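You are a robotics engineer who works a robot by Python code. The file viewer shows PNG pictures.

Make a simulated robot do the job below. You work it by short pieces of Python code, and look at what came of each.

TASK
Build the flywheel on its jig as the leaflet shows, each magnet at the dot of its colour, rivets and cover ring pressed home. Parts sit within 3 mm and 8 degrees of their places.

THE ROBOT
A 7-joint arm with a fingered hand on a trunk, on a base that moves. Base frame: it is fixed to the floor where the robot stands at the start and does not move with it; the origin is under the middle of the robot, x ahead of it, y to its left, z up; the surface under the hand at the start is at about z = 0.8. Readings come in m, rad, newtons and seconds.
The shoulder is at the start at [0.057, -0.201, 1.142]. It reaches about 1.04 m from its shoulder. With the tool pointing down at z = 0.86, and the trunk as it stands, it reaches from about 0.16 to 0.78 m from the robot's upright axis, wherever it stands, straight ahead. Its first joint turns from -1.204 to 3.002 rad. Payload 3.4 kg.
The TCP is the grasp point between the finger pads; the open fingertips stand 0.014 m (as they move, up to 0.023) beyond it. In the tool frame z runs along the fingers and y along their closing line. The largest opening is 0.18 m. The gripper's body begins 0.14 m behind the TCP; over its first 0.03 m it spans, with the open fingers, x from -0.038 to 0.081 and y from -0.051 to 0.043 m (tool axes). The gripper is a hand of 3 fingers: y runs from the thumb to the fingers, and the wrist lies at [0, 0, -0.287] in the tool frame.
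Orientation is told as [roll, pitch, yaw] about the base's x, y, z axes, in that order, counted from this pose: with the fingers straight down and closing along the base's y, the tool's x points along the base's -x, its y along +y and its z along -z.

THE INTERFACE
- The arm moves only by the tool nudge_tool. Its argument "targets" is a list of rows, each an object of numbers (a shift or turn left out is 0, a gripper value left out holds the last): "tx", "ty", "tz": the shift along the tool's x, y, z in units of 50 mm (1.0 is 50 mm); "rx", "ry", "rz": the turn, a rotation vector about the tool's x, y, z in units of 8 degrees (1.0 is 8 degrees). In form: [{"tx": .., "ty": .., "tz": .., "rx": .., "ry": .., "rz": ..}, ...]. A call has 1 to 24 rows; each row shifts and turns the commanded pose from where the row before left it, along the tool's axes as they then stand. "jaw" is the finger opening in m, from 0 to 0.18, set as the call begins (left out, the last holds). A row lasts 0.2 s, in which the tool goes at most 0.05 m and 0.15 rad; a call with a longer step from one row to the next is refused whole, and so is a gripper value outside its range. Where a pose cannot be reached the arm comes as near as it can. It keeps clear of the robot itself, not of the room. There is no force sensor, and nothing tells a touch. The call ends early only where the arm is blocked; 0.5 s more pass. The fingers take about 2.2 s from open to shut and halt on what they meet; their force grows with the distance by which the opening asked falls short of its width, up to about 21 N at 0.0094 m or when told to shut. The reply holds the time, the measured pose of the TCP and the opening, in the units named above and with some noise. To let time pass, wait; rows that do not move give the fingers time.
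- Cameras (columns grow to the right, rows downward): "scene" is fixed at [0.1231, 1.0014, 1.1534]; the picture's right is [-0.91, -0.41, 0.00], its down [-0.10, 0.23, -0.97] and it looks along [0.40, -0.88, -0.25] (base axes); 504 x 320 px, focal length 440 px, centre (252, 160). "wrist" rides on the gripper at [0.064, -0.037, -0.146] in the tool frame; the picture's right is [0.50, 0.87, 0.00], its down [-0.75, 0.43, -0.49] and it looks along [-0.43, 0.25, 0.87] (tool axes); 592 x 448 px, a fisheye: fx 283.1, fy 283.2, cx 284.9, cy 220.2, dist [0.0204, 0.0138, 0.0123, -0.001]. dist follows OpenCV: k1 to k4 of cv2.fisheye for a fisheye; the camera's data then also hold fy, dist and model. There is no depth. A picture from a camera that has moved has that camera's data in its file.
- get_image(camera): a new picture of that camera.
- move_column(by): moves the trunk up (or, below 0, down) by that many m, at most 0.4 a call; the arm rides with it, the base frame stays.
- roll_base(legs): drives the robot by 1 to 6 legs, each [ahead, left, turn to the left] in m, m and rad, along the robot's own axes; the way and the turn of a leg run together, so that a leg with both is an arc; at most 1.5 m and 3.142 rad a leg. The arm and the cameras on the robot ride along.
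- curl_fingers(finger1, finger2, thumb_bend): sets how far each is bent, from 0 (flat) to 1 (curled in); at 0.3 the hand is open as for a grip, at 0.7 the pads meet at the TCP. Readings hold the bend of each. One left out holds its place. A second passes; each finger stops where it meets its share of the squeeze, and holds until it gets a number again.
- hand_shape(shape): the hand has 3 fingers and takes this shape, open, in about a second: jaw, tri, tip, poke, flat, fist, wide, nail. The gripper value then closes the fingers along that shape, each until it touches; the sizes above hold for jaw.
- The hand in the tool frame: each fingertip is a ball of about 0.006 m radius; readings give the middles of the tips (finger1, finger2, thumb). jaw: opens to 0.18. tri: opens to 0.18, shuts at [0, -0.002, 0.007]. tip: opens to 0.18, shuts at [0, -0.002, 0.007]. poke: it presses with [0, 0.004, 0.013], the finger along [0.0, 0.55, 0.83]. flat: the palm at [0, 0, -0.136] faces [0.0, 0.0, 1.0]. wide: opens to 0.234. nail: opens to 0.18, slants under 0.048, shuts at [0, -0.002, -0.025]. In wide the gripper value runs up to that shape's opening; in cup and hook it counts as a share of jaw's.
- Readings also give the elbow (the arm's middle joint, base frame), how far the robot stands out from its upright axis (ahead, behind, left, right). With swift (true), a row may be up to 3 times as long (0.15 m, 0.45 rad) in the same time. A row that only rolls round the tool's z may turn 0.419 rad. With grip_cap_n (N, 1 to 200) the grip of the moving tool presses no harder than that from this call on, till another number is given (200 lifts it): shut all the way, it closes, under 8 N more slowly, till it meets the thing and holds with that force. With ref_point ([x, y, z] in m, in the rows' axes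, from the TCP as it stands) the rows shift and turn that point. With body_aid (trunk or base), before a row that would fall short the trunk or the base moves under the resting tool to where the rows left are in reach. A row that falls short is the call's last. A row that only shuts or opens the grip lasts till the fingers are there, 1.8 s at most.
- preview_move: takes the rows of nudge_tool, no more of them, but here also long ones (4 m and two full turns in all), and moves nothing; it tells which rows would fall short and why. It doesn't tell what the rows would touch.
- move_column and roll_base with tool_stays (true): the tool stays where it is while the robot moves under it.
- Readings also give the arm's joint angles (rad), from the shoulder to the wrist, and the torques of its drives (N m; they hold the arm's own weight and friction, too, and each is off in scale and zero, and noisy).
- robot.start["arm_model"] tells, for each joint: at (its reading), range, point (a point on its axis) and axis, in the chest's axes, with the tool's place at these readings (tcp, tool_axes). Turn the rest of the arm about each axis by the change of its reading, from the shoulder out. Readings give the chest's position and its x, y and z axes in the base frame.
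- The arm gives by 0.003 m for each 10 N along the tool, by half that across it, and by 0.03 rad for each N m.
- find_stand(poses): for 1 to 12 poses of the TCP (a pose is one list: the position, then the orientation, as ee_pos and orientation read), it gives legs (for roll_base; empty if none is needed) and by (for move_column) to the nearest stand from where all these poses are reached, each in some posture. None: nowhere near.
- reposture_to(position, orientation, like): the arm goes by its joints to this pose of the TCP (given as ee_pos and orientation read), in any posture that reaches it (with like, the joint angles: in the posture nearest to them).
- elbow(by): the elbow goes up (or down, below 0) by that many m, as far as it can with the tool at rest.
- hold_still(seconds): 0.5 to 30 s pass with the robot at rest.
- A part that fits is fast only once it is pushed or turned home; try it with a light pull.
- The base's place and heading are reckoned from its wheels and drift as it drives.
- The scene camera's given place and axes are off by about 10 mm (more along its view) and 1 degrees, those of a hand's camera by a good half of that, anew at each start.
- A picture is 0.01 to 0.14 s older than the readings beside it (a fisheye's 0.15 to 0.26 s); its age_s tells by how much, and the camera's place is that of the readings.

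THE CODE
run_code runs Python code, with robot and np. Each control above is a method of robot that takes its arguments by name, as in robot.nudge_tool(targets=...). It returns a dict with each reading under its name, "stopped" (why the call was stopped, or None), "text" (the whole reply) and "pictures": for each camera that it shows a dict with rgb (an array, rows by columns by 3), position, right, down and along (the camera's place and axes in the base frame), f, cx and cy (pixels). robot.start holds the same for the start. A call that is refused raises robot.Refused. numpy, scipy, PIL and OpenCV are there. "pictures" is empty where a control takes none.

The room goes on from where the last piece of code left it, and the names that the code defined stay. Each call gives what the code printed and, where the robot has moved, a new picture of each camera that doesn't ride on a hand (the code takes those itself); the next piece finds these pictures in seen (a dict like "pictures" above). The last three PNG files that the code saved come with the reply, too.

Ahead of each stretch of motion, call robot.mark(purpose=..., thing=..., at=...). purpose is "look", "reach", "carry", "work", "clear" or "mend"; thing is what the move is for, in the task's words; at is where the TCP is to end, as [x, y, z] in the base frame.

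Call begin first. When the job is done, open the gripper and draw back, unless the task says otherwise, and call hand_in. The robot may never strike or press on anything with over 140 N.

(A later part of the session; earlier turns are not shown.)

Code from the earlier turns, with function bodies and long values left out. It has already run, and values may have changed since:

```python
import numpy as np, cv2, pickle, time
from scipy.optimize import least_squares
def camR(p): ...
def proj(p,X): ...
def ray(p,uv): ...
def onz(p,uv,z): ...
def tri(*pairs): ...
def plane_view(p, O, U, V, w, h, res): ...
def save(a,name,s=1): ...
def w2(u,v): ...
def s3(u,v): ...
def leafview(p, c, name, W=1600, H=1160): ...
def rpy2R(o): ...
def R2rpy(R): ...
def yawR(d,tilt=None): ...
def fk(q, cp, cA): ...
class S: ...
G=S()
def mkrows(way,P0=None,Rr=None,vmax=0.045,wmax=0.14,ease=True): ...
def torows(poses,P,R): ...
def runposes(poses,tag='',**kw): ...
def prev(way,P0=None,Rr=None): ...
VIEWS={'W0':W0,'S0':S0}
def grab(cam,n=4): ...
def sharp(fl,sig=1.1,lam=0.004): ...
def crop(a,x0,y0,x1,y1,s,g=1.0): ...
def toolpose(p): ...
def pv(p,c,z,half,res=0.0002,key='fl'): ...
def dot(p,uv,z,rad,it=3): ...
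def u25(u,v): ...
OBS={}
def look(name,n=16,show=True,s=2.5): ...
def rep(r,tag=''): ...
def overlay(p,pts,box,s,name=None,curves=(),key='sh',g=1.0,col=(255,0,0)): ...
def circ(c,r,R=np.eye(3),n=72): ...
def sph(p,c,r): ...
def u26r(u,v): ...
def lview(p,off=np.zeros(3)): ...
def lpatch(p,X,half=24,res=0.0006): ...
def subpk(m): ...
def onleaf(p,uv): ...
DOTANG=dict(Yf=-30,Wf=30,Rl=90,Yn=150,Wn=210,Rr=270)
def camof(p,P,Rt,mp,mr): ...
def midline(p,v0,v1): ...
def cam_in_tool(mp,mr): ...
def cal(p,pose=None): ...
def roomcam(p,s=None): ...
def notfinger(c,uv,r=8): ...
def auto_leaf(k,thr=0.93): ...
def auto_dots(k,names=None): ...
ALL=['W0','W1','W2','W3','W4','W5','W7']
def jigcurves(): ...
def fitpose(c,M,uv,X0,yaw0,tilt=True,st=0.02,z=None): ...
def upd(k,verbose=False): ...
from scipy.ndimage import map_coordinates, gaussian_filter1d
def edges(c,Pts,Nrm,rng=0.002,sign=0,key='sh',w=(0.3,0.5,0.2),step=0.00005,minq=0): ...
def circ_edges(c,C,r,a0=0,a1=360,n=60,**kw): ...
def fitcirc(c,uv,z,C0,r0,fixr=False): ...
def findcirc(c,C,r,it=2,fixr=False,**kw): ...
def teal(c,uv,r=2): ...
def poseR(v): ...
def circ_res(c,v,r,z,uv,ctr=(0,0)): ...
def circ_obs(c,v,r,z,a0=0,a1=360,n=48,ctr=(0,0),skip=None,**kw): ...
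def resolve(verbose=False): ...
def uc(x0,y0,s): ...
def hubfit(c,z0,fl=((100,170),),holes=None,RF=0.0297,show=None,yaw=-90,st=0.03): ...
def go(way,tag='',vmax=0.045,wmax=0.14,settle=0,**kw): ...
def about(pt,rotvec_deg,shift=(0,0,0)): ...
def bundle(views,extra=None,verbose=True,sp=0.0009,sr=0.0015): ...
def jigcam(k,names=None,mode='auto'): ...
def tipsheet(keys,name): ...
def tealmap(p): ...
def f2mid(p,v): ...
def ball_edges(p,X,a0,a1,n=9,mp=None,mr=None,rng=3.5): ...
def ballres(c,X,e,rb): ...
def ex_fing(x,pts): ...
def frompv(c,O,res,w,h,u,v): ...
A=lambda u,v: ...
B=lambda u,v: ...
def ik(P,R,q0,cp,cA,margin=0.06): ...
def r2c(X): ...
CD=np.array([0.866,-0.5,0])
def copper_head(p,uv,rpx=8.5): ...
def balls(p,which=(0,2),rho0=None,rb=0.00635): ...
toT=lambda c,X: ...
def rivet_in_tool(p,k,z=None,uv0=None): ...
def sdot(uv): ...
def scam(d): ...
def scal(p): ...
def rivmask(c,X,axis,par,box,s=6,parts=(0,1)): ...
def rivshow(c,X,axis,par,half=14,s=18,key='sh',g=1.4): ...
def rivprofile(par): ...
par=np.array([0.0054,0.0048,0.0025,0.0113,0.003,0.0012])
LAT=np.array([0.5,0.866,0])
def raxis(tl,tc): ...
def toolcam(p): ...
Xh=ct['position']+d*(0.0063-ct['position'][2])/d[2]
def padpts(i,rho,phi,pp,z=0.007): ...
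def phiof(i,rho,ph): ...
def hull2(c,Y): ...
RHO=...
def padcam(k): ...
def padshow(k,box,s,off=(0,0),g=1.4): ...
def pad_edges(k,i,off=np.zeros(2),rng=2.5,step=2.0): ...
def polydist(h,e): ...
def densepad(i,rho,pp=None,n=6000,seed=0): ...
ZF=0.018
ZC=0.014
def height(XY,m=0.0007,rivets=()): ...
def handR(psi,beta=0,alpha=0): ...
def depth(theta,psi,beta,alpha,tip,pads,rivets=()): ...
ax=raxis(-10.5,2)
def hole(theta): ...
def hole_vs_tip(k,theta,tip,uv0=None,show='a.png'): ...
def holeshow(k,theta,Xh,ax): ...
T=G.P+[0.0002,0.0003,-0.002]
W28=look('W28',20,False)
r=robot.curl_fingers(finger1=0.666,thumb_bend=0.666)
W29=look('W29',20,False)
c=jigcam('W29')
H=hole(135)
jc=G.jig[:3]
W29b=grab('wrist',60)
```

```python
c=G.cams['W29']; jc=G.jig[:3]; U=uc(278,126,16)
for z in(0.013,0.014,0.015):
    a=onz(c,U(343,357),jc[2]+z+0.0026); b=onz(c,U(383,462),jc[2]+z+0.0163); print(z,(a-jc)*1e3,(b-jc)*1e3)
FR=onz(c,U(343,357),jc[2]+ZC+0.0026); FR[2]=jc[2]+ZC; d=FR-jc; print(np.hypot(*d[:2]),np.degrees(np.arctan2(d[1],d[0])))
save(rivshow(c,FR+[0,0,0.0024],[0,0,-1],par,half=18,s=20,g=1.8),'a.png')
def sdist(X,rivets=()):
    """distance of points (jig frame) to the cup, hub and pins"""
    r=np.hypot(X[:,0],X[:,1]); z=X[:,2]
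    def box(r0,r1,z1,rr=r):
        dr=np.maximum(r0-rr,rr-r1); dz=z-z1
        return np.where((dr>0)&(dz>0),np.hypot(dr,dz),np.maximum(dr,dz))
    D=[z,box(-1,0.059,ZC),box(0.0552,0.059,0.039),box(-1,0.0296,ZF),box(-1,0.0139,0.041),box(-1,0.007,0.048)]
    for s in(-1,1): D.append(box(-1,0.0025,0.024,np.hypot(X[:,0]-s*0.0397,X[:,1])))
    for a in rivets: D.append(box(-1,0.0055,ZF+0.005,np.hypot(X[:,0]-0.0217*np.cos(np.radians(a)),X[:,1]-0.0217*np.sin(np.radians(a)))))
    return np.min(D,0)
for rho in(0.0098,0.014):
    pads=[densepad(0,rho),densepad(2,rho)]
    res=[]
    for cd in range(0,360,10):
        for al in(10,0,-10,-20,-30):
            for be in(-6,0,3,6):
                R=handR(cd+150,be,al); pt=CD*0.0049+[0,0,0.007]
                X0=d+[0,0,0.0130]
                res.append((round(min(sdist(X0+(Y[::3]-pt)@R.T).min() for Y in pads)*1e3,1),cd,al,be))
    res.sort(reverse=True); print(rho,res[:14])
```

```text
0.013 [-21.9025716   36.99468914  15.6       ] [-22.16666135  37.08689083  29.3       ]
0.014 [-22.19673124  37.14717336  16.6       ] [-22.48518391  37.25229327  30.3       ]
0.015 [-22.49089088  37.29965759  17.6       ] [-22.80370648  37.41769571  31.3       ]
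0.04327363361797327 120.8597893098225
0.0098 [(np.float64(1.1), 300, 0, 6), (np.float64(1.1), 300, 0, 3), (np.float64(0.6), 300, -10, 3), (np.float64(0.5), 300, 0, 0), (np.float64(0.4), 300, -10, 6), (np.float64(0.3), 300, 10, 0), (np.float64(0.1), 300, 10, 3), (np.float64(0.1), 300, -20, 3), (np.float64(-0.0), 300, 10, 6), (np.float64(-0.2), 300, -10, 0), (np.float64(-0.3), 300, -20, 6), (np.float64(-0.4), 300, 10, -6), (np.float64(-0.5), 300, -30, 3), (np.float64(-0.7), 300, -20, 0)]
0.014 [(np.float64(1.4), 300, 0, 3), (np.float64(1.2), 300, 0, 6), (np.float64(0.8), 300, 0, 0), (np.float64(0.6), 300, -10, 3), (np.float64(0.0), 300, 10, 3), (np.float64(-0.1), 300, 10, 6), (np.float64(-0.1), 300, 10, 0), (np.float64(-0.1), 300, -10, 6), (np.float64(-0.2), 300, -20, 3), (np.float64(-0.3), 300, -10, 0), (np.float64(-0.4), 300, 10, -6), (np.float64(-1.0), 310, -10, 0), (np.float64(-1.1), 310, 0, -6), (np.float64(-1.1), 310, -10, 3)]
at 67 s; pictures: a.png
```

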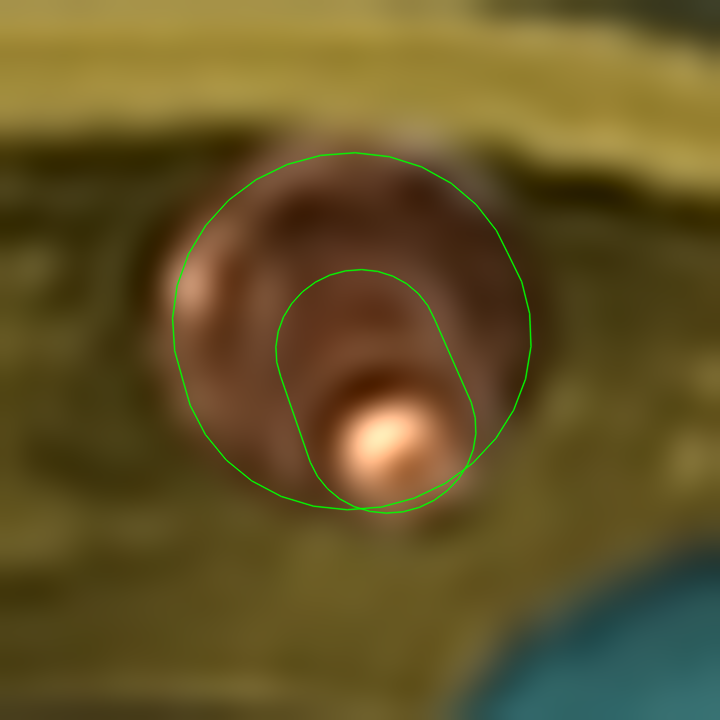

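```python
G.tc=np.array([-0.0012,0.0056,0.0002])
Rm=handR(90.9,3,0); PT_=CD*0.0052+[0,0,0.007]
Tm=FR+[0,0,0.0135]-Rm@PT_-G.tc
robot.mark(purpose='mend',thing='fallen rivet',at=Tm.tolist())
prev([(G.P+[0,0,0.045],G.R),(Tm+[0,0,0.045],handR(0,3)),(Tm+[0,0,0.045],Rm),(Tm,Rm)])
r=go([(G.P+[0,0,0.012],None,0.006),(G.P+[0,0,0.044],None,0.016),(Tm+[0,0,0.046],Rm),(Tm+[0,0,0.031],None,0.008)],'over fallen',settle=3)
W30=look('W30',20); c=jigcam('W30')
```

```text
every row is in reach
fingertips at the last pose, as now bent (base frame): [[0.398, 0.021, 0.838], [0.383, 0.071, 0.837], [0.419, 0.035, 0.836]]
over fallen t=72.5 pos=[0.406  0.0323 0.8908] err_mm=[2.2 1.5 1.6] rpy=[ 2.5  1.5 75.8] rerr=[-0.3  -0.05  0.32] w=0.0116 stop=None
   q [1.927, 1.29, -1.747, 2.135, 1.674, -1.625, -2.053] tips [[0.0137, 0.0077, 0.0067], [-0.0354, 0.021, 0.0069], [-0.0002, -0.0162, 0.0081]] bend [0.66, 0.54, 0.66]
over fallen t=74.1 pos=[0.4046 0.035  0.875 ] err_mm=[2.1 1.5 0.8] rpy=[ 2.4  1.7 91.1] rerr=[-0.22 -0.2   0.17] w=0.0116 stop=None
   q [1.881, 1.288, -1.742, 2.157, 1.632, -1.607, -2.295] tips [[0.0137, 0.0077, 0.0067], [-0.0354, 0.021, 0.0069], [0.0004, -0.0147, 0.008]] bend [0.66, 0.54, 0.66]
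W30 cam-tool [0.4032 0.0344 0.8747] minus cmd [0.76 0.95 0.5 ] [-0.23 -0.15  0.08]
Traceback (most recent call last):
  File "code71", line 8, in <module>
    W30=look('W30',20); c=jigcam('W30')
                          ~~~~~~^^^^^^^
  File "code37", line 12, in jigcam
    s=least_squares(lambda d:np.r_[((proj(mk(d),X)-UV)/sg).ravel(),d[:3]/0.0012,d[3:]/0.0017],np.zeros(6),x_scale=0.001,loss='soft_l1',f_scale=2)
  File "code37", line 12, in <lambda>
    s=least_squares(lambda d:np.r_[((proj(mk(d),X)-UV)/sg).ravel(),d[:3]/0.0012,d[3:]/0.0017],np.zeros(6),x_scale=0.001,loss='soft_l1',f_scale=2)
                                     ~~~~^^^^^^^^^
  File "code2", line 18, in proj
    X=np.asarray(X,float); c=(X-p['position'])@camR(p)
                              ~^~~~~~~~~~~~~~
ValueError: operands could not be broadcast together with shapes (0,) (3,)
at 74 s; pictures: scene, W30.png
```

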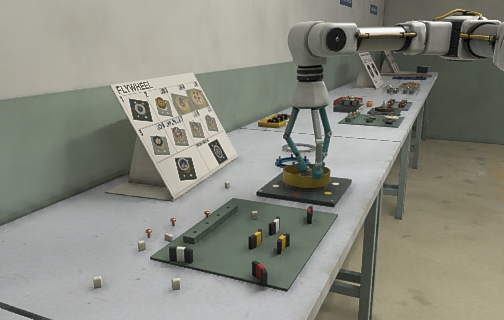

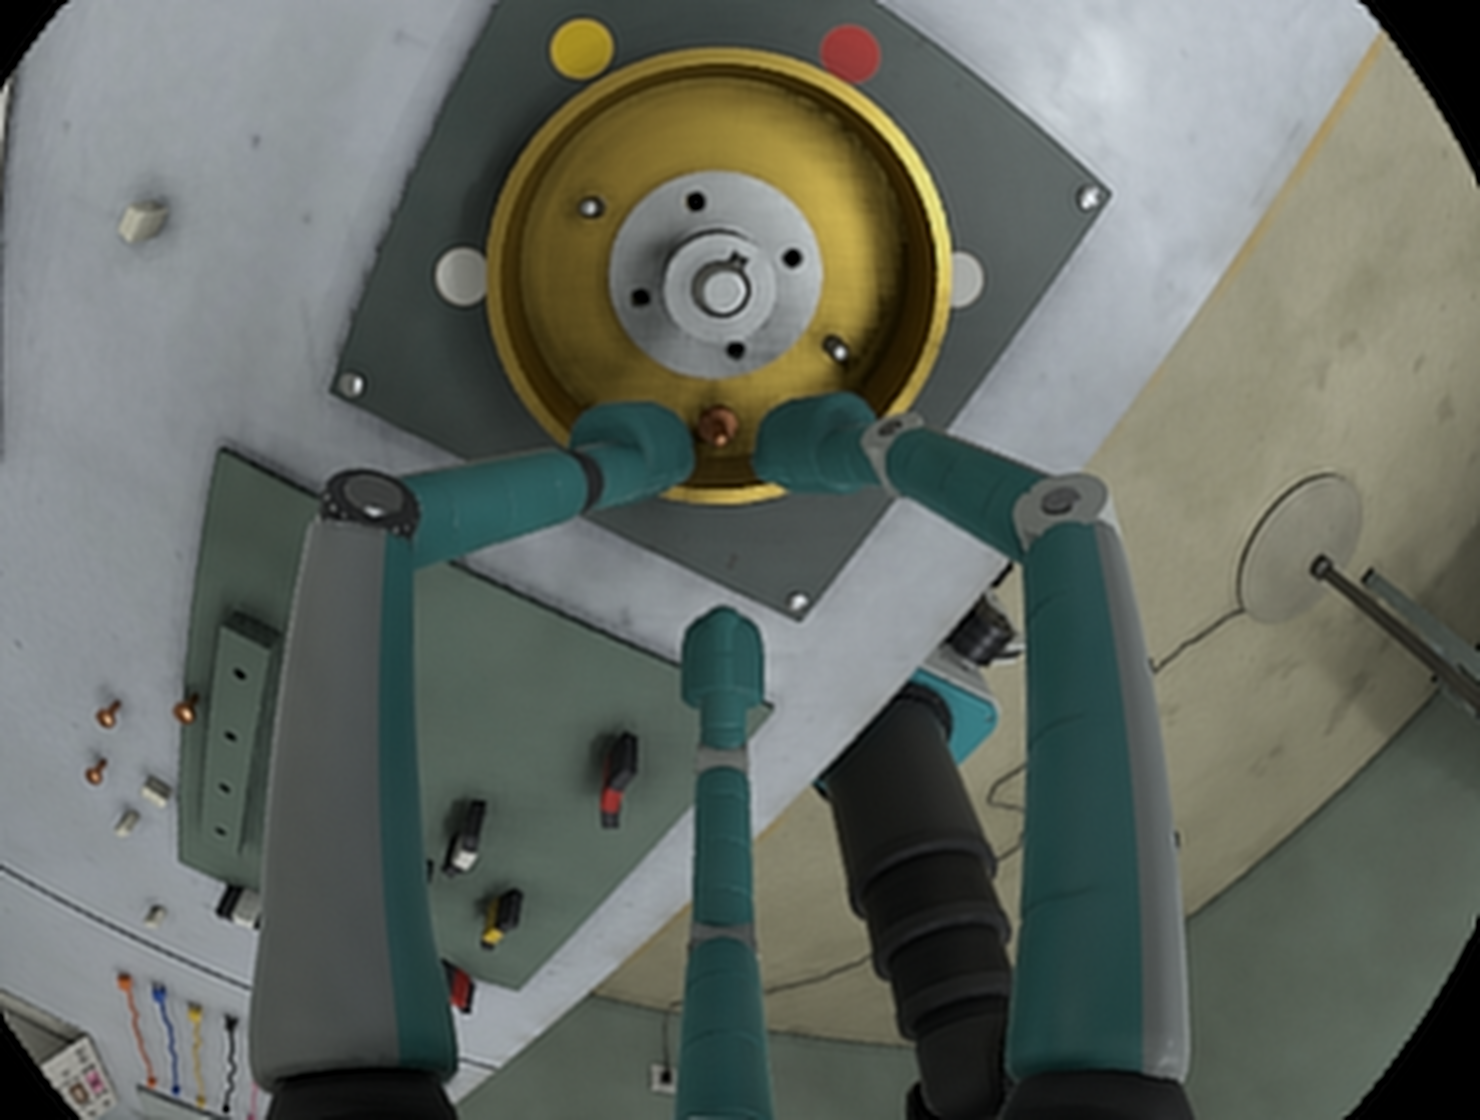

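```python
def dotcol(nm,v):
    v=np.asarray(v); return {'W':v.min(-1),'Y':v[...,0]-v[...,2],'R':v[...,0]-v[...,1]}[nm[0]]
def dot_arc(c,nm,R=0.0089):
    """dot centre from the part of its outline that borders on the plate"""
    X=G.pts[nm].copy(); t=np.radians(np.arange(0,360,7.5)); N=np.stack([np.cos(t),np.sin(t),0*t],1); s=np.arange(-0.004,0.0041,0.0001)
    for it in range(3):
        uv=proj(c,X+(R+s)[None,:,None]*N[:,None,:])
        v=np.stack([map_coordinates(c['fl'][...,k],[uv[...,1],uv[...,0]],order=3,mode='constant') for k in range(3)],-1)
        ins=v[:,:8].mean(1); out=v[:,-10:].mean(1)
        okin={'W':(ins.min(1)>1.35*out.max(1))&(ins.max(1)<1.15*ins.min(1)),'Y':(ins[:,0]>2*ins[:,2])&(ins[:,1]>1.7*ins[:,2])&(ins[:,0]>1.5*out[:,0]),'R':ins[:,0]>2*ins[:,1]}[nm[0]]
        okout=(out[:,1]>out[:,0])&(out[:,1]<1.3*out[:,0])&(out[:,2]>0.88*out[:,0])&(out.max(1)<135)&(out.min(1)>25)
        pts=[]
        for i in np.where(okin&okout)[0]:
            d=ins[i]-out[i]; a=(v[i]-out[i])@d/(d@d); j=np.where((a[:-1]>=0.5)&(a[1:]<0.5))[0]
            if len(j)==1: j=j[0]; pts.append(uv[i,j]+(uv[i,j+1]-uv[i,j])*(a[j]-0.5)/(a[j]-a[j+1]))
        if len(pts)<(10 if it<2 else 22): return None
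        X,rr,e=fitcirc(c,np.array(pts),X[2],X,R,fixr=len(pts)<36)
    return proj(c,X),rr,len(pts),e
def auto_dots(k,names=None):
    c=roomcam(VIEWS[k]); out=[]
    for nm in (names or DOTANG):
        uv=proj(c,G.pts[nm])
        if not(5<uv[0]<587 and 5<uv[1]<443): continue
        q=dot_arc(c,nm)
        if q is not None and q[3]<0.00015: OBS[k,nm]=q[0]; out.append((nm,round(q[1]*1e3,2),q[2]))
    return out
for k in('W25','W26','W29','W30'):
    old={n:OBS[k,n] for n in DOTANG if (k,n) in OBS}; print(k,auto_dots(k),{n:np.round(OBS[k,n]-old[n],2) for n in old})
for n,uv in dict(h315=(696,201),h225=(792,258),h135=(736,349),h45=(641,297)).items(): OBS['W30',n]=dot(roomcam(W30),u25(*uv),0.827,0.0027)[0]
U=uc(240,145,12)
for n,uv in dict(h135=(537,428),h225=(182,818),h45=(948,742)).items(): OBS['W29',n]=dot(G.cams['W29'],U(*uv),0.827,0.0027)[0]
OBS['W25','h135']=dot(G.cams['W25'],proj(G.cams['W25'],hole(135)),0.827,0.0027)[0]
for n,uv in dict(rk3=(240,674),rk1=(224,788)).items(): OBS['W30',n]=dot(roomcam(W30),u25(*uv),0.8166,0.003)[0]
OBS['W30','r3']=copper_head(W30,u25(106,716),4)[0]
for th in(45,135,225,315): G.pts[f'h{th}']=hole(th)
for k in('W21','W24','W25','W29','W30'):
    if k not in ALL: ALL.append(k)
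resolve(True); jc=G.jig[:3]
for th in(45,135,225): print(th,np.round((G.pts[f'h{th}']-jc)*1e3,2))
c=G.cams['W30']; U=uc(278,126,16)
print('head',[(x-jc)*1e3 if i==0 else x for i,x in enumerate(tri((G.cams['W29'],U(347,357)),(c,u25(717,426))))])
save(crop(W30['sh'],262,148,312,198,18,1.7),'a.png')
```

```text
W25 [('Rl', np.float64(8.74), 48), ('Yn', np.float64(8.76), 48), ('Wn', np.float64(8.79), 44)] {'Rl': array([-0.18,  0.26]), 'Yn': array([0.08, 0.21]), 'Wn': array([0.17, 0.02])}
W26 [('Rl', np.float64(8.79), 48), ('Yn', np.float64(8.83), 48), ('Wn', np.float64(8.9), 34)] {'Rl': array([-0.17,  0.24]), 'Yn': array([0.08, 0.2 ]), 'Wn': array([0.38, 0.87])}
W29 [('Rl', np.float64(8.83), 48), ('Yn', np.float64(8.86), 48), ('Wn', np.float64(8.9), 27)] {'Rl': array([-0.16,  0.26]), 'Yn': array([0.07, 0.2 ])}
W30 [('Yf', np.float64(8.82), 38), ('Wf', np.float64(8.9), 32), ('Wn', np.float64(8.9), 26), ('Rr', np.float64(8.9), 34)] {}
cost 82.65318026154517 297
mount mm [-0.7  -0.69 -4.56] +- [0.29 0.29 0.58] deg [-0.53 -0.5  -0.14] +- [0.05 0.06 0.08]
jig [ 0.4256 -0.0031  0.8096  0.002   0.0764] [0.0009 0.0009 0.0008 0.002  0.0002]
stands {0: array([0., 0., 0.]), 1: array([-2.2,  2.6,  0.8]), 2: array([-2.3,  2.9, -0.1])}
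W0 [ 0.  -0.   0.4] [ 0.02 -0.    0.05] rms 0.06
W1 [-0.8 -0.8 -1.1] [ 0.02  0.02 -0.08] rms 0.05
W2 [0.7 0.8 0.6] [ 0.06 -0.27 -0.02] rms 0.06
W3 [-0.4  0.3  0.2] [ 0.04 -0.04  0.  ] rms 0.09
W4 [ 1.  -1.3  1.3] [-0.03 -0.11  0.02] rms 0.14
W5 [-1.1  0.7  4.4] [-0.06  0.09  0.01] rms 0.13
W7 [-0.4 -0.4 -0.1] [-0.18  0.1   0.02] rms 0.16
W8 [ 0.2 -0.9 -0. ] [-0.01  0.01  0.07] rms 0.02
W9 [ 0.4  0.3 -0.5] [0.01 0.03 0.02] rms 0.02
W10 [ 0.5 -0.1  0.8] [ 0.02 -0.15  0.03] rms 0.05
W14 [1.2 0.3 0.5] [-0.02 -0.01 -0.01] rms 0.03
W15 [-0.6 -0.2  0.5] [-0.   -0.05 -0.03] rms 0.04
W16 [1.7 0.4 1.6] [0.02 0.05 0.  ] rms 0.03
W18 [ 1.5  0.3 -1.8] [ 0.04  0.16 -0.07] rms 0.1
W19 [ 0.4 -0.9 -1.2] [0.08 0.06 0.03] rms 0.07
W20 [-1.9  1.  -1.7] [-0.07 -0.04 -0.02] rms 0.06
W21 [ 0.4  0.2 -0.5] [ 0.07 -0.03  0.11] rms 0.05
W24 [ 0.7 -0.6  0.9] [-0.02 -0.06 -0.06] rms 0.1
W25 [-0.4  0.7  0.9] [ 0.02  0.02 -0.01] rms 0.1
W29 [-0.7 -0.3 -0.8] [ 0.01  0.07 -0.09] rms 0.25
W30 [ 1.   0.  -0.1] [-0.   -0.03  0.04] rms 0.06
bad [('W29', 'h135', array([0.99, 0.25]))]
45 [14.97 15.71 18.33]
135 [-15.67  15.61  18.12]
225 [-15.15 -15.1   18.4 ]
head [array([-22.80113509,  37.68343536,  19.3145875 ]), [array([-0.,  0.]), array([-0.,  0.])]]
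at 74 s; pictures: a.png
```

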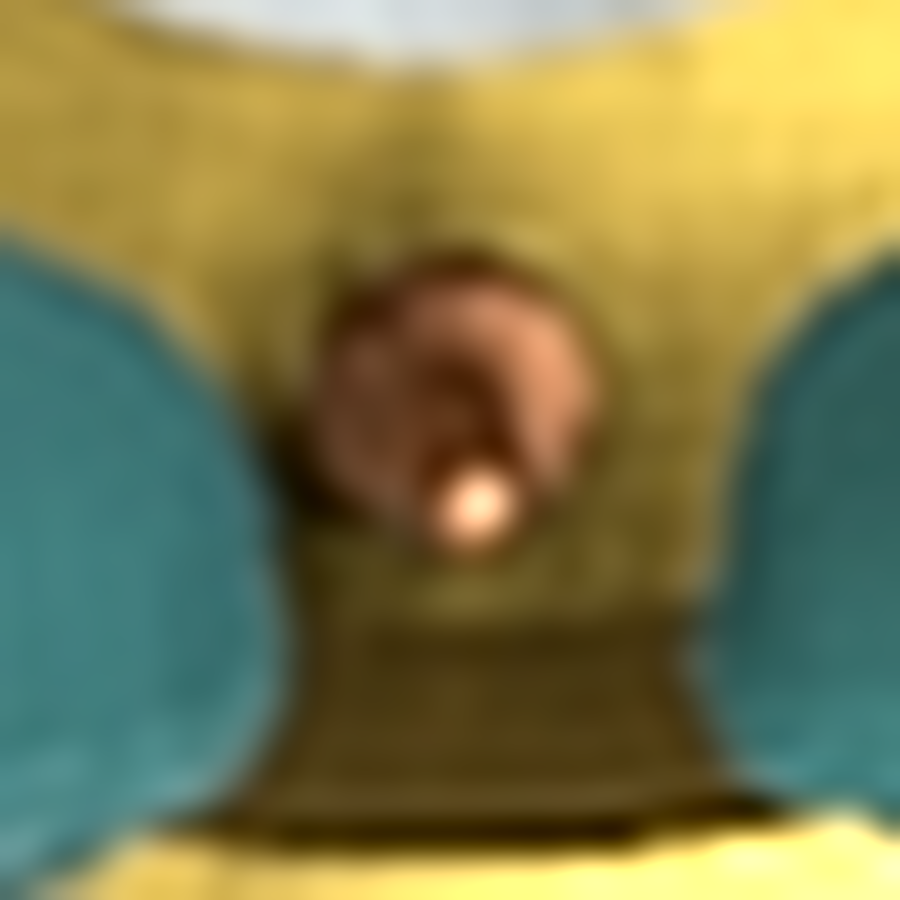

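```python
for k in ALL: G.cams[k]['sh']=VIEWS[k].get('sh')
def multi_circ(keys,z0,r0,arcs=None,name='',**kw):
    x=np.array([0,0,z0,r0]); jc=G.jig[:3]
    for it in range(3):
        E=[]
        for k in keys:
            c=G.cams[k]; a=(0,360) if arcs is None else arcs[k]
            uv=circ_obs(c,np.r_[jc+x[:3],0,0,0],x[3],0,a[0],a[1],n=int((a[1]-a[0])/4),**kw); E.append((c,uv))
        s=least_squares(lambda x:np.concatenate([circ_res(c,np.r_[jc+x[:3],0,0,0],x[3],0,uv) for c,uv in E]+[x[:2]*0.3])/0.0002,x,x_scale=0.001,loss='cauchy'); x=s.x
    print(name,np.round(x*1e3,2),[len(uv) for c,uv in E],np.round(np.median(np.abs(s.fun))*0.2,3))
    return x
K3=['W30','W18','W25','W29']
multi_circ(K3,0.039,0.0552,name='rim in',rng=0.001,sign=1)
multi_circ(K3,0.019,0.0296,name='flange',rng=0.0012,sign=-1,w=(0,0,1))
multi_circ(['W30','W18','W29'],0.042,0.0139,arcs={'W30':(240,360),'W18':(50,170),'W29':(70,200)},name='boss',rng=0.001,sign=-1)
print('tip',[(x-jc)*1e3 if i==0 else x for i,x in enumerate(tri((G.cams['W29'],uc(278,126,16)(383,462)),(G.cams['W30'],uc(262,148,18)(476,512))))])
print('head',[(x-jc)*1e3 if i==0 else x for i,x in enumerate(tri((G.cams['W29'],uc(278,126,16)(347,357)),(G.cams['W30'],uc(262,148,18)(458,398))))])
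print('post',[(x-jc)*1e3 if i==0 else x for i,x in enumerate(tri((G.cams['W29'],uc(180,90,7)(768,1010)),(G.cams['W30'],u25(724,290))))])
c=G.cams['W30']
overlay(c,[],(190,10,390,210),7,'a.png',curves=[circ(jc+[0,0,0.016],0.0552)[15:40],circ(jc+[0,0,0.013],0.0552)[40:60]],g=1.4);
```

```text
rim in [-0.36  0.1  39.54 55.  ] [72, 64, 68, 72] 0.101
flange [-0.04  0.37 18.77 29.29] [90, 64, 53, 53] 0.075
boss [-3.000e-02  5.600e-01  4.134e+01  1.382e+01] [30, 30, 32] 0.074
tip [array([-22.99277233,  37.44515593,  31.9303354 ]), [array([-0.2,  0. ]), array([-0.2,  0.1])]]
head [array([-22.85144449,  37.4663125 ,  18.98909083]), [array([-0.4,  0.1]), array([-0.3,  0.1])]]
post [array([-0.20455635, -0.39801017, 46.86268824]), [array([-0.2,  0. ]), array([-0.1,  0. ])]]
at 74 s; pictures: a.png
```

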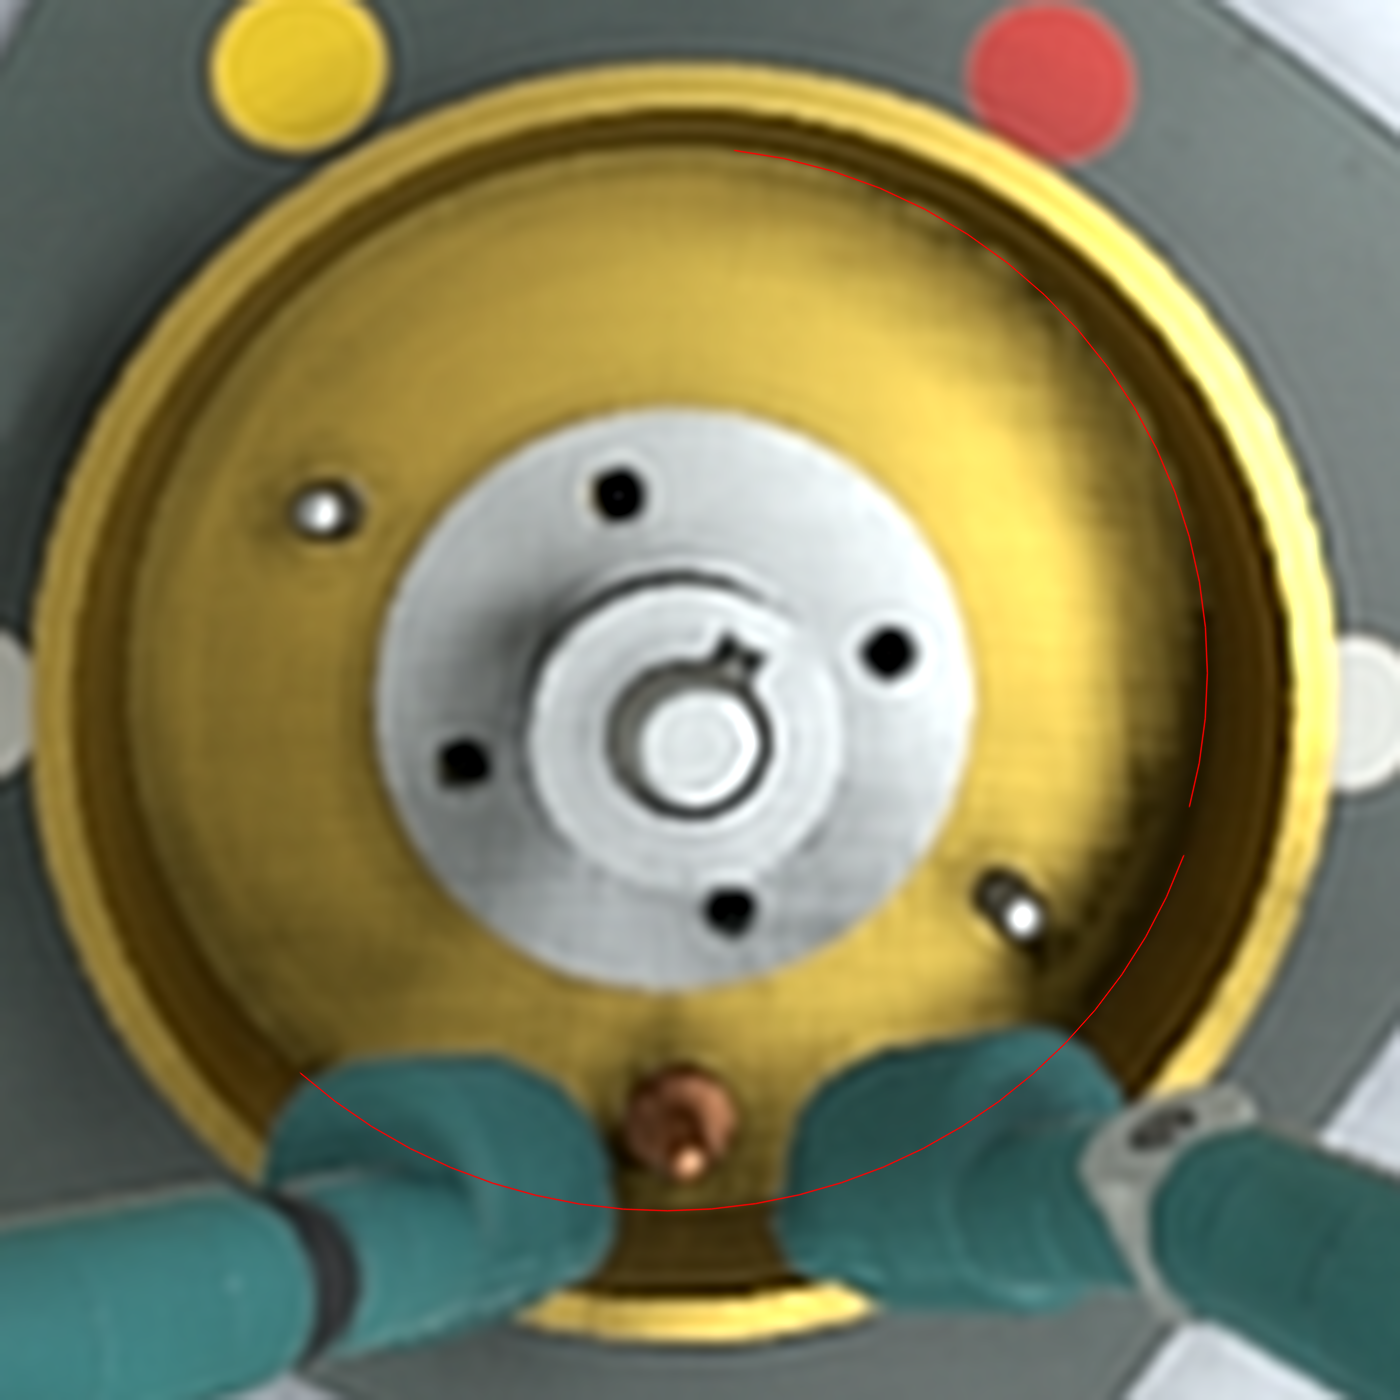

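```python
ZF=0.0188; ZC=0.0149; RIM=0.0395
def hole(theta): return G.jig[:3]+[-0.0001,0.0003,0]+0.0216*np.array([np.cos(np.radians(theta+0.3)),np.sin(np.radians(theta+0.3)),0])+[0,0,ZF]
def sdist(X,rivets=(),parts=False):
    r=np.hypot(X[:,0],X[:,1]); z=X[:,2]
    def box(r0,r1,z1,rr=r):
        dr=np.maximum(r0-rr,rr-r1); dz=z-z1
        return np.where((dr>0)&(dz>0),np.hypot(dr,dz),np.maximum(dr,dz))
    D=dict(plate=z,floor=box(-1,0.0585,ZC),wall=box(0.055,0.0585,RIM),flange=box(-1,0.0294,ZF),boss=np.minimum(box(-1,0.0139,0.0413),box(-1,0.007,0.047)))
    D['pin']=np.minimum(*[box(-1,0.0025,0.024,np.hypot(X[:,0]-s*0.0397,X[:,1])) for s in(-1,1)])
    for a in rivets: D[f'r{a}']=box(-1,0.0055,ZF+0.005,np.hypot(X[:,0]-0.0216*np.cos(np.radians(a)),X[:,1]-0.0216*np.sin(np.radians(a))))
    if parts: return {k:round(float(v.min())*1e3,1) for k,v in D.items() if v.min()<0.004}
    return np.min(list(D.values()),0)
FRj=np.array([-0.0229,0.03745,0.0283])
for rho in(0.009,0.0155):
    pads=[densepad(0,rho),densepad(2,rho)]
    for cd in(299,301,303):
        for cs in(0.004,0.005):
            R=handR(cd+150,3,0); pt=CD*cs+[0,0,0.007]
            print(rho,cd,cs,[sdist(FRj+[0.0003,-0.0001,0]+(Y-pt)@R.T,parts=True) for Y in pads])
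ct=toolcam(W30); c=G.cams['W30']; Rt=camR(c)@camR(ct).T; Pt=c['position']-Rt@ct['position']; print(Pt-G.P,'rivet in tool',Rt.T@(jc+FRj-Pt)*1e3)
```

```text
0.009 299 0.004 [{'floor': 1.5, 'wall': 0.9}, {'floor': 2.5, 'wall': 1.9, 'flange': 3.8}]
0.009 299 0.005 [{'floor': 1.5, 'wall': -0.1}, {'floor': 2.5, 'wall': 1.0}]
0.009 301 0.004 [{'floor': 1.5, 'wall': 1.4}, {'floor': 2.5, 'wall': 1.5}]
0.009 301 0.005 [{'floor': 1.5, 'wall': 0.5}, {'floor': 2.5, 'wall': 0.5}]
0.009 303 0.004 [{'floor': 1.5, 'wall': 1.9, 'flange': 3.7}, {'floor': 2.5, 'wall': 1.0}]
0.009 303 0.005 [{'floor': 1.5, 'wall': 1.0}, {'floor': 2.5, 'wall': 0.0}]
0.0155 299 0.004 [{'floor': 2.3, 'wall': 0.6}, {'floor': 2.6, 'wall': 2.6, 'flange': 3.2}]
0.0155 299 0.005 [{'floor': 2.3, 'wall': -0.1}, {'floor': 2.6, 'wall': 1.7, 'flange': 3.9}]
0.0155 301 0.004 [{'floor': 2.3, 'wall': 1.6, 'flange': 3.8}, {'floor': 2.6, 'wall': 1.6, 'flange': 3.8}]
0.0155 301 0.005 [{'floor': 2.3, 'wall': 0.9}, {'floor': 2.6, 'wall': 0.8}]
0.0155 303 0.004 [{'floor': 2.3, 'wall': 2.6, 'flange': 3.3}, {'floor': 2.6, 'wall': 0.7}]
0.0155 303 0.005 [{'floor': 2.3, 'wall': 1.9, 'flange': 4.0}, {'floor': 2.6, 'wall': -0.1}]
[-0.00058847  0.00386897  0.00044527] rivet in tool [ 1.89508888 -2.28845241 36.84383939]
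at 74 s; pictures: none, as the robot has not moved
```

```python
robot.mark(purpose='mend',thing='fallen rivet',at=(G.P+[0,0,-0.03]).tolist())
d=jc+FRj-(Pt+Rt@(CD*0.0042+[0,0,0.007])); print(d*1e3); T=G.P+d
r=go([(np.r_[T[:2],G.P[2]-0.002],None),(T+[0,0,0.003],None,0.007),(T,None)],'down',settle=2)
W31=look('W31',20,False)
for n,th in(('h45',45),('h225',225),('h315',315)):
    G.pts.setdefault(n,hole(th)); cc_=roomcam(W31); OBS['W31',n]=dot(cc_,proj(cc_,hole(th)),0.828,0.0027)[0]
G.pts['h315']=hole(315)
c=jigcam('W31'); Pt,Rt=c['tool']; q=Rt.T@(jc+FRj-Pt); print('rivet in tool',q@CD*1e3,q@LAT*1e3,q[2]*1e3,r['joint torques'],G.log[-2][3]['joint torques'],balls(W31))
save(crop(W31['sh'],230,150,350,220,12,1.6),'a.png')
```

```text
[ -1.08833813   0.81730239 -29.86423867]
down t=75.7 pos=[0.4037 0.0356 0.8459] err_mm=[2.3 1.3 1.5] rpy=[ 2.4  1.7 91.1] rerr=[-0.22 -0.2   0.17] w=0.0116 stop=None
   q [1.826, 1.29, -1.763, 2.161, 1.578, -1.553, -2.29] tips [[0.0137, 0.0077, 0.0067], [-0.0354, 0.021, 0.0069], [0.0004, -0.0147, 0.008]] bend [0.66, 0.54, 0.66]
W31 cam-tool [0.4014 0.037  0.8459] minus cmd [0.01 2.67 1.56] [-0.17 -0.11  0.11]
W31 ['h45', 'h225', 'h315', 'Wf'] d [ 1.1 -1.6 -0.7] [ 0.02 -0.01  0.04] res 0.25 tool-cmd [-1.2  4.   0.9]
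rivet in tool 4.597736813378008 -0.5008726071941164 7.396907942021809 [7.59, -2.69, 12.8, 0.8, -0.71, 0.11, 0.16] [7.74, -3.11, 13.16, 0.42, -0.56, 0.16, 0.15] {0: array([0.01347741, 0.00778119, 0.007     ]), 2: array([-2.86864095e-18, -1.56161540e-02,  7.00000000e-03])}
at 76 s; pictures: scene, a.png
```

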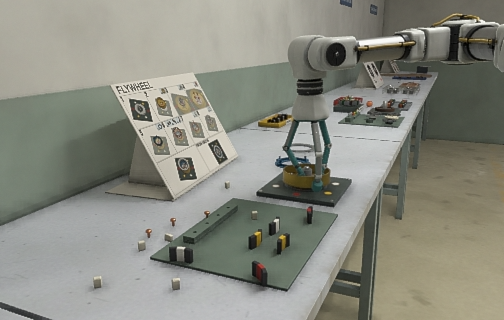

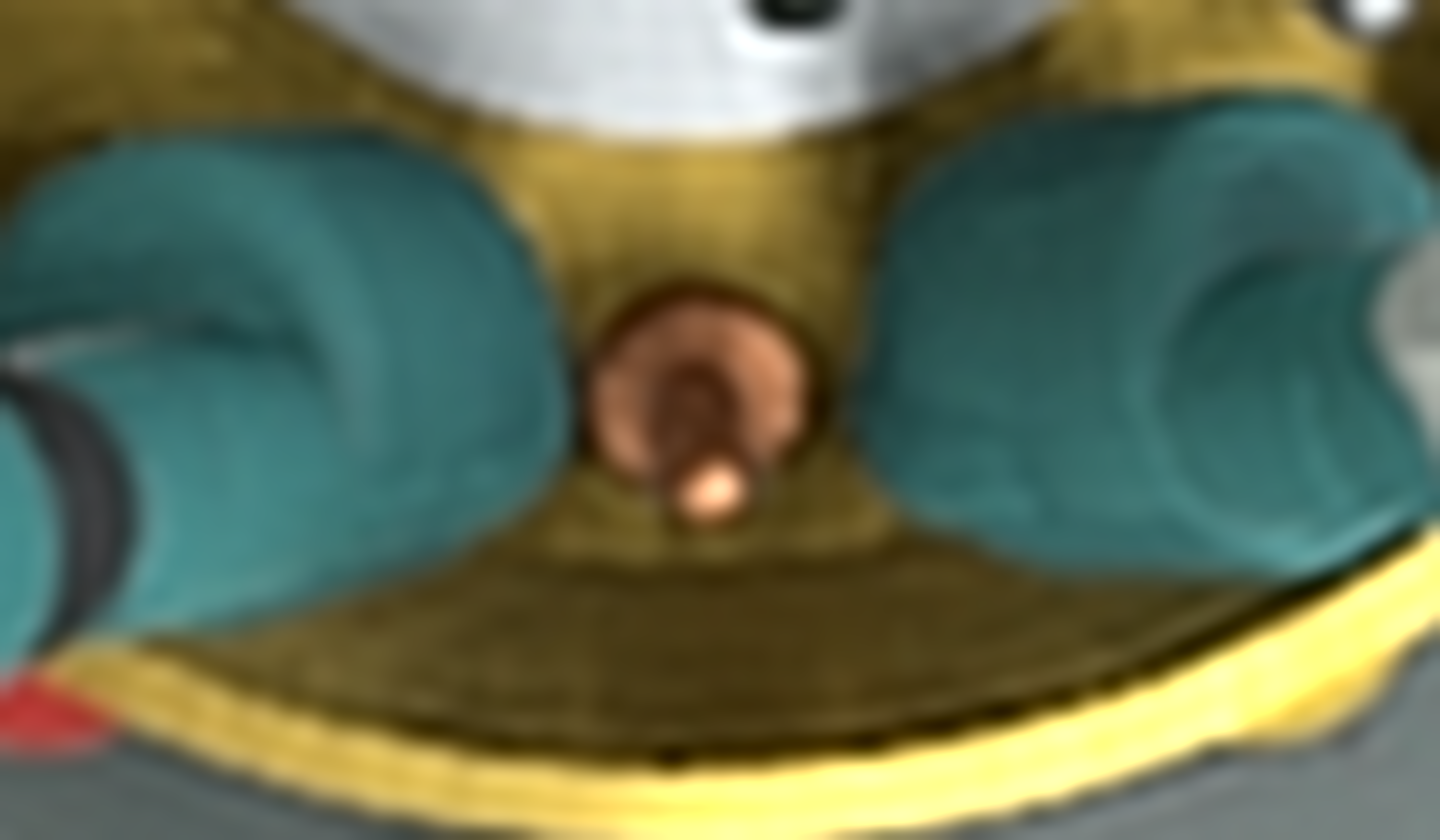

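```python
r=robot.curl_fingers(finger1=0.703,thumb_bend=0.703); rep(r,'pinch')
r=go([(G.P,None)]*2,'wait')
W32=look('W32',12,False); print(r['joint torques'])
save(crop(W32['sh'],230,150,350,220,12,1.6),'a.png')
```

```text
pinch t=77.1 pos=[0.4037 0.0356 0.8459] err_mm=[2.3 1.3 1.5] rpy=[ 2.4  1.6 91.1] rerr=[-0.1  -0.19  0.17] w=0.0001 stop=None
   q [1.826, 1.29, -1.763, 2.161, 1.578, -1.553, -2.29] tips [[0.0077, 0.0046, 0.0093], [-0.0354, 0.021, 0.0069], [-0.0001, -0.007, 0.0079]] bend [0.68, 0.54, 0.7]
wait t=77.7 pos=[0.4036 0.0357 0.8459] err_mm=[2.2 1.4 1.5] rpy=[ 2.4  1.6 91.1] rerr=[-0.1  -0.19  0.17] w=0.0001 stop=None
   q [1.826, 1.29, -1.763, 2.161, 1.578, -1.553, -2.29] tips [[0.0077, 0.0046, 0.0093], [-0.0354, 0.021, 0.0069], [-0.0001, -0.007, 0.0079]] bend [0.68, 0.54, 0.7]
W32 cam-tool [0.4013 0.0371 0.846 ] minus cmd [-0.1   2.79  1.57] [-0.16 -0.11  0.11]
[7.99, -2.93, 12.8, 0.44, -0.67, 0.09, 0.13]
at 78 s; pictures: scene, a.png
```

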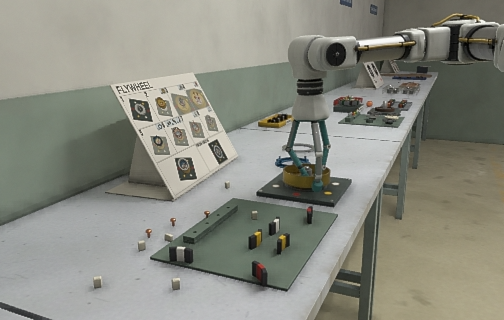

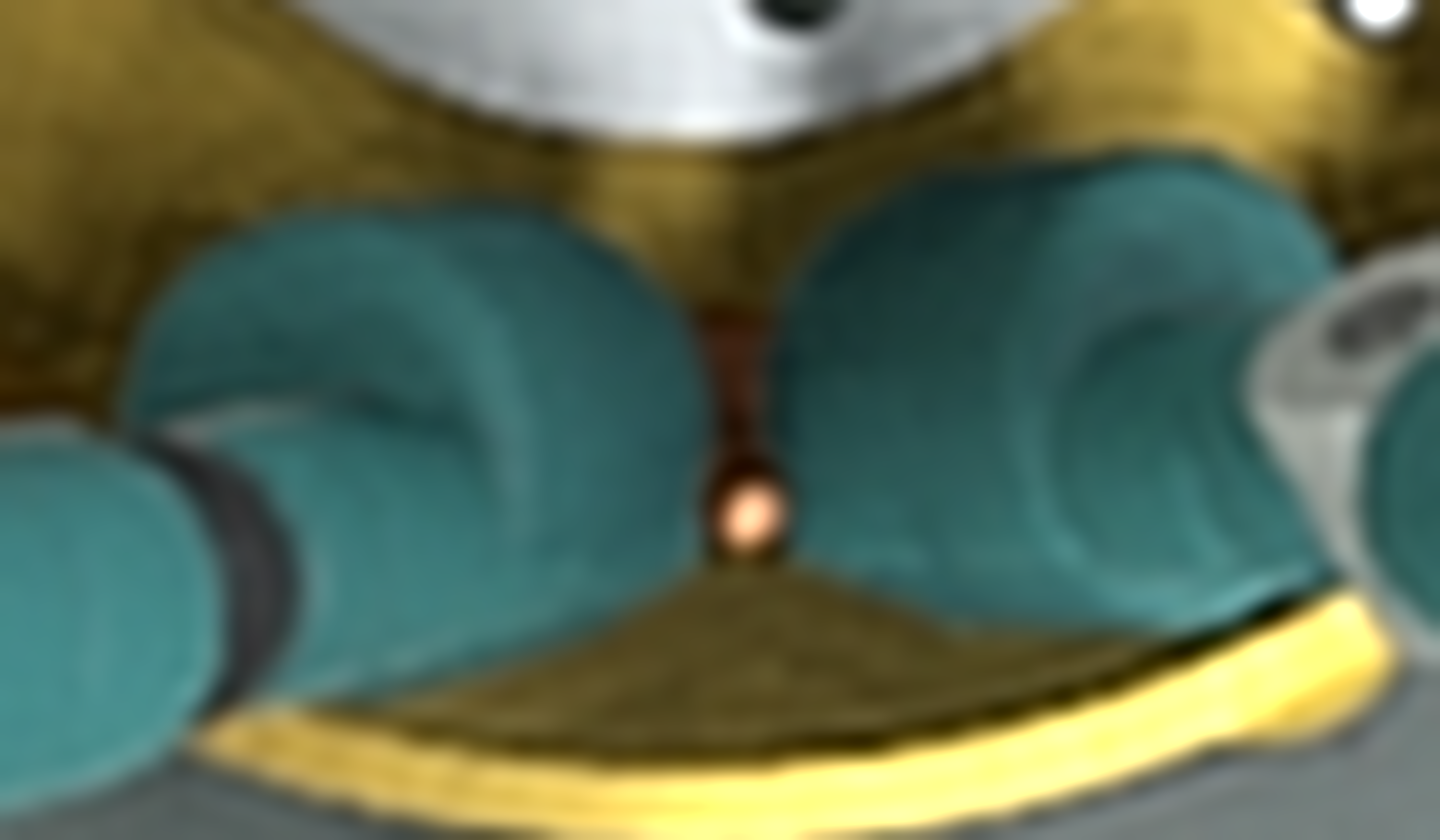

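```python
G.tc=np.array([-0.0008,0.005,0.0006])
Rn=handR(-30,3,0); Tn=np.array([0.600,-0.02,0.7976+0.0152])-Rn@(CD*0.004+[0,0,0.007])-G.tc
robot.mark(purpose='mend',thing='fallen rivet',at=Tn.tolist())
r=go([(G.P+[0.0005,-0.0008,0.006],None,0.003),(G.P+[0.0005,-0.0008,0.044],None,0.013)],'lift')
W33=look('W33',4,False); save(crop(W33['sh'],230,150,350,220,8,1.6),'b.png')
r=go([(Tn+[-0.01,0,0.055],handR(-27,3),0.03),(Tn+[0,0,0.012],Rn,0.015),(Tn+[0,0,0.004],None,0.005)],'to bench',settle=2)
W34=look('W34',16)
```

```text
lift t=79.4 pos=[0.4036 0.0373 0.8901] err_mm=[1.7 3.8 1.7] rpy=[ 2.4  1.6 91.1] rerr=[-0.1  -0.19  0.17] w=0.0001 stop=None
   q [1.979, 1.286, -1.787, 2.159, 1.677, -1.627, -2.293] tips [[0.0077, 0.0046, 0.0093], [-0.0354, 0.021, 0.0069], [-0.0001, -0.007, 0.0079]] bend [0.68, 0.54, 0.7]
W33 cam-tool [0.4037 0.0363 0.8893] minus cmd [1.78 2.79 0.88] [-0.06 -0.24  0.07]
to bench t=83.9 pos=[ 0.6075 -0.0233  0.8259] err_mm=[2.7 2.1 2.7] rpy=[  2.3   1.1 -29.7] rerr=[-0.42 -0.23  0.29] w=0.0001 stop=None
   q [1.78, 0.885, -1.805, 1.29, 1.709, -1.41, -0.665] tips [[0.0077, 0.0046, 0.0093], [-0.0354, 0.021, 0.0069], [-0.0001, -0.007, 0.0079]] bend [0.68, 0.54, 0.7]
W34 cam-tool [ 0.6055 -0.0217  0.8234] minus cmd [0.67 3.64 0.2 ] [-0.42 -0.19  0.28]
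at 84 s; pictures: scene, b.png, W34.png
```

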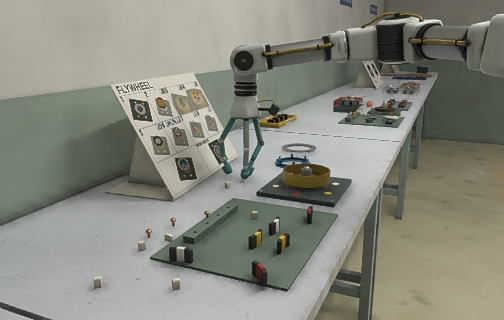

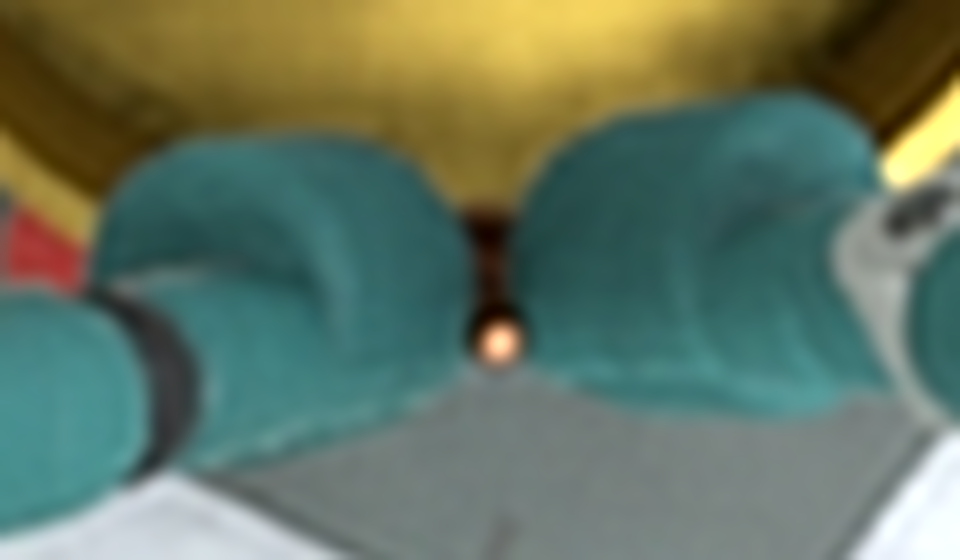

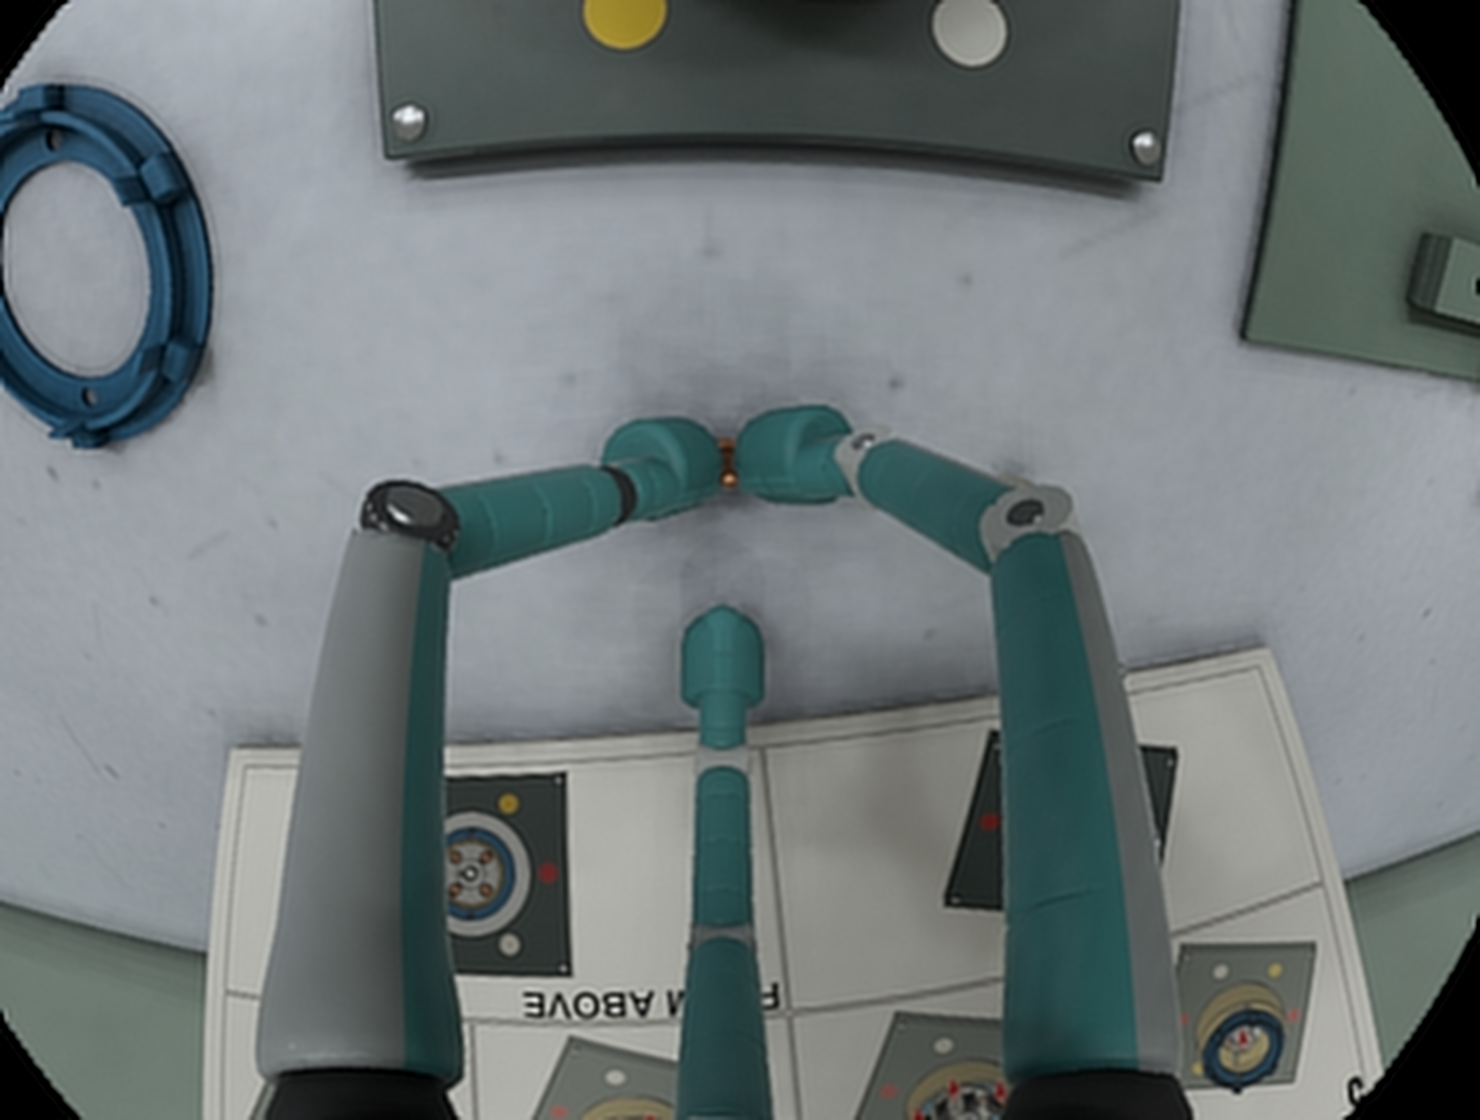

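```python
c=jigcam('W34')
def spot(c,uv,z=0.7976,rad=0.002):
    return dot(c,uv,z,rad)[0]
for a,b in(((895,383),(790,711)),((965,279),(830,662))):
    X,e=tri((c,spot(c,u25(*a))),(G.cams['W10'],spot(G.cams['W10'],u25(*b)))); print(X,e)
    for k in('W30','W20'):
        cc_=G.cams[k]; uv=proj(cc_,X)
        if 5<uv[0]<585 and 5<uv[1]<440: print(k,uv*2.5,tri((c,spot(c,u25(*a))),(G.cams['W10'],spot(G.cams['W10'],u25(*b))),(cc_,spot(cc_,uv))))
print(c['tool'][0],G.P)
S4=grab('scene',16); VIEWS['S4']=S4; S4['tool']=c['tool']; RHO['S4']=[0.009,0.0413,0.0072]
save(padshow('S4',(213,158,273,193),24),'a.png')
```

```text
W34 ['L3', 'Wf'] d [ 1.  -1.1  0.5] [ 0.03  0.03 -0.09] res 0.14 tool-cmd [-0.6  5.4  0.7]
[0.58282003 0.02718991 0.79602019] [array([0.1, 0.1]), array([-0.1, -0. ])]
W30 [255.23380874 139.61333906] (array([0.58284137, 0.02724225, 0.79603311]), [array([0.2, 0.1]), array([-0., -0.]), array([ 0.1, -0.1])])
W20 [389.48064199 651.48143901] (array([0.58215352, 0.02695977, 0.79695506]), [array([ 0.3, -0.5]), array([-0.2,  0.1]), array([0.2, 0.1])])
[0.55348341 0.04376741 0.7965501 ] [array([-0.1, -0. ]), array([0.1, 0. ])]
W30 [306.69725198 217.17998972] (array([0.5535919 , 0.04385069, 0.79662803]), [array([0. , 0.1]), array([0.1, 0.1]), array([ 0.3, -0.1])])
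W20 [345.63394394 578.95803052] (array([0.5532165 , 0.04372223, 0.79678127]), [array([-0. , -0.4]), array([ 0.1, -0. ]), array([0.2, 0.3])])
[ 0.60415545 -0.01999349  0.82393385] [ 0.60479992 -0.02536629  0.82319041]
at 84 s; pictures: a.png
```

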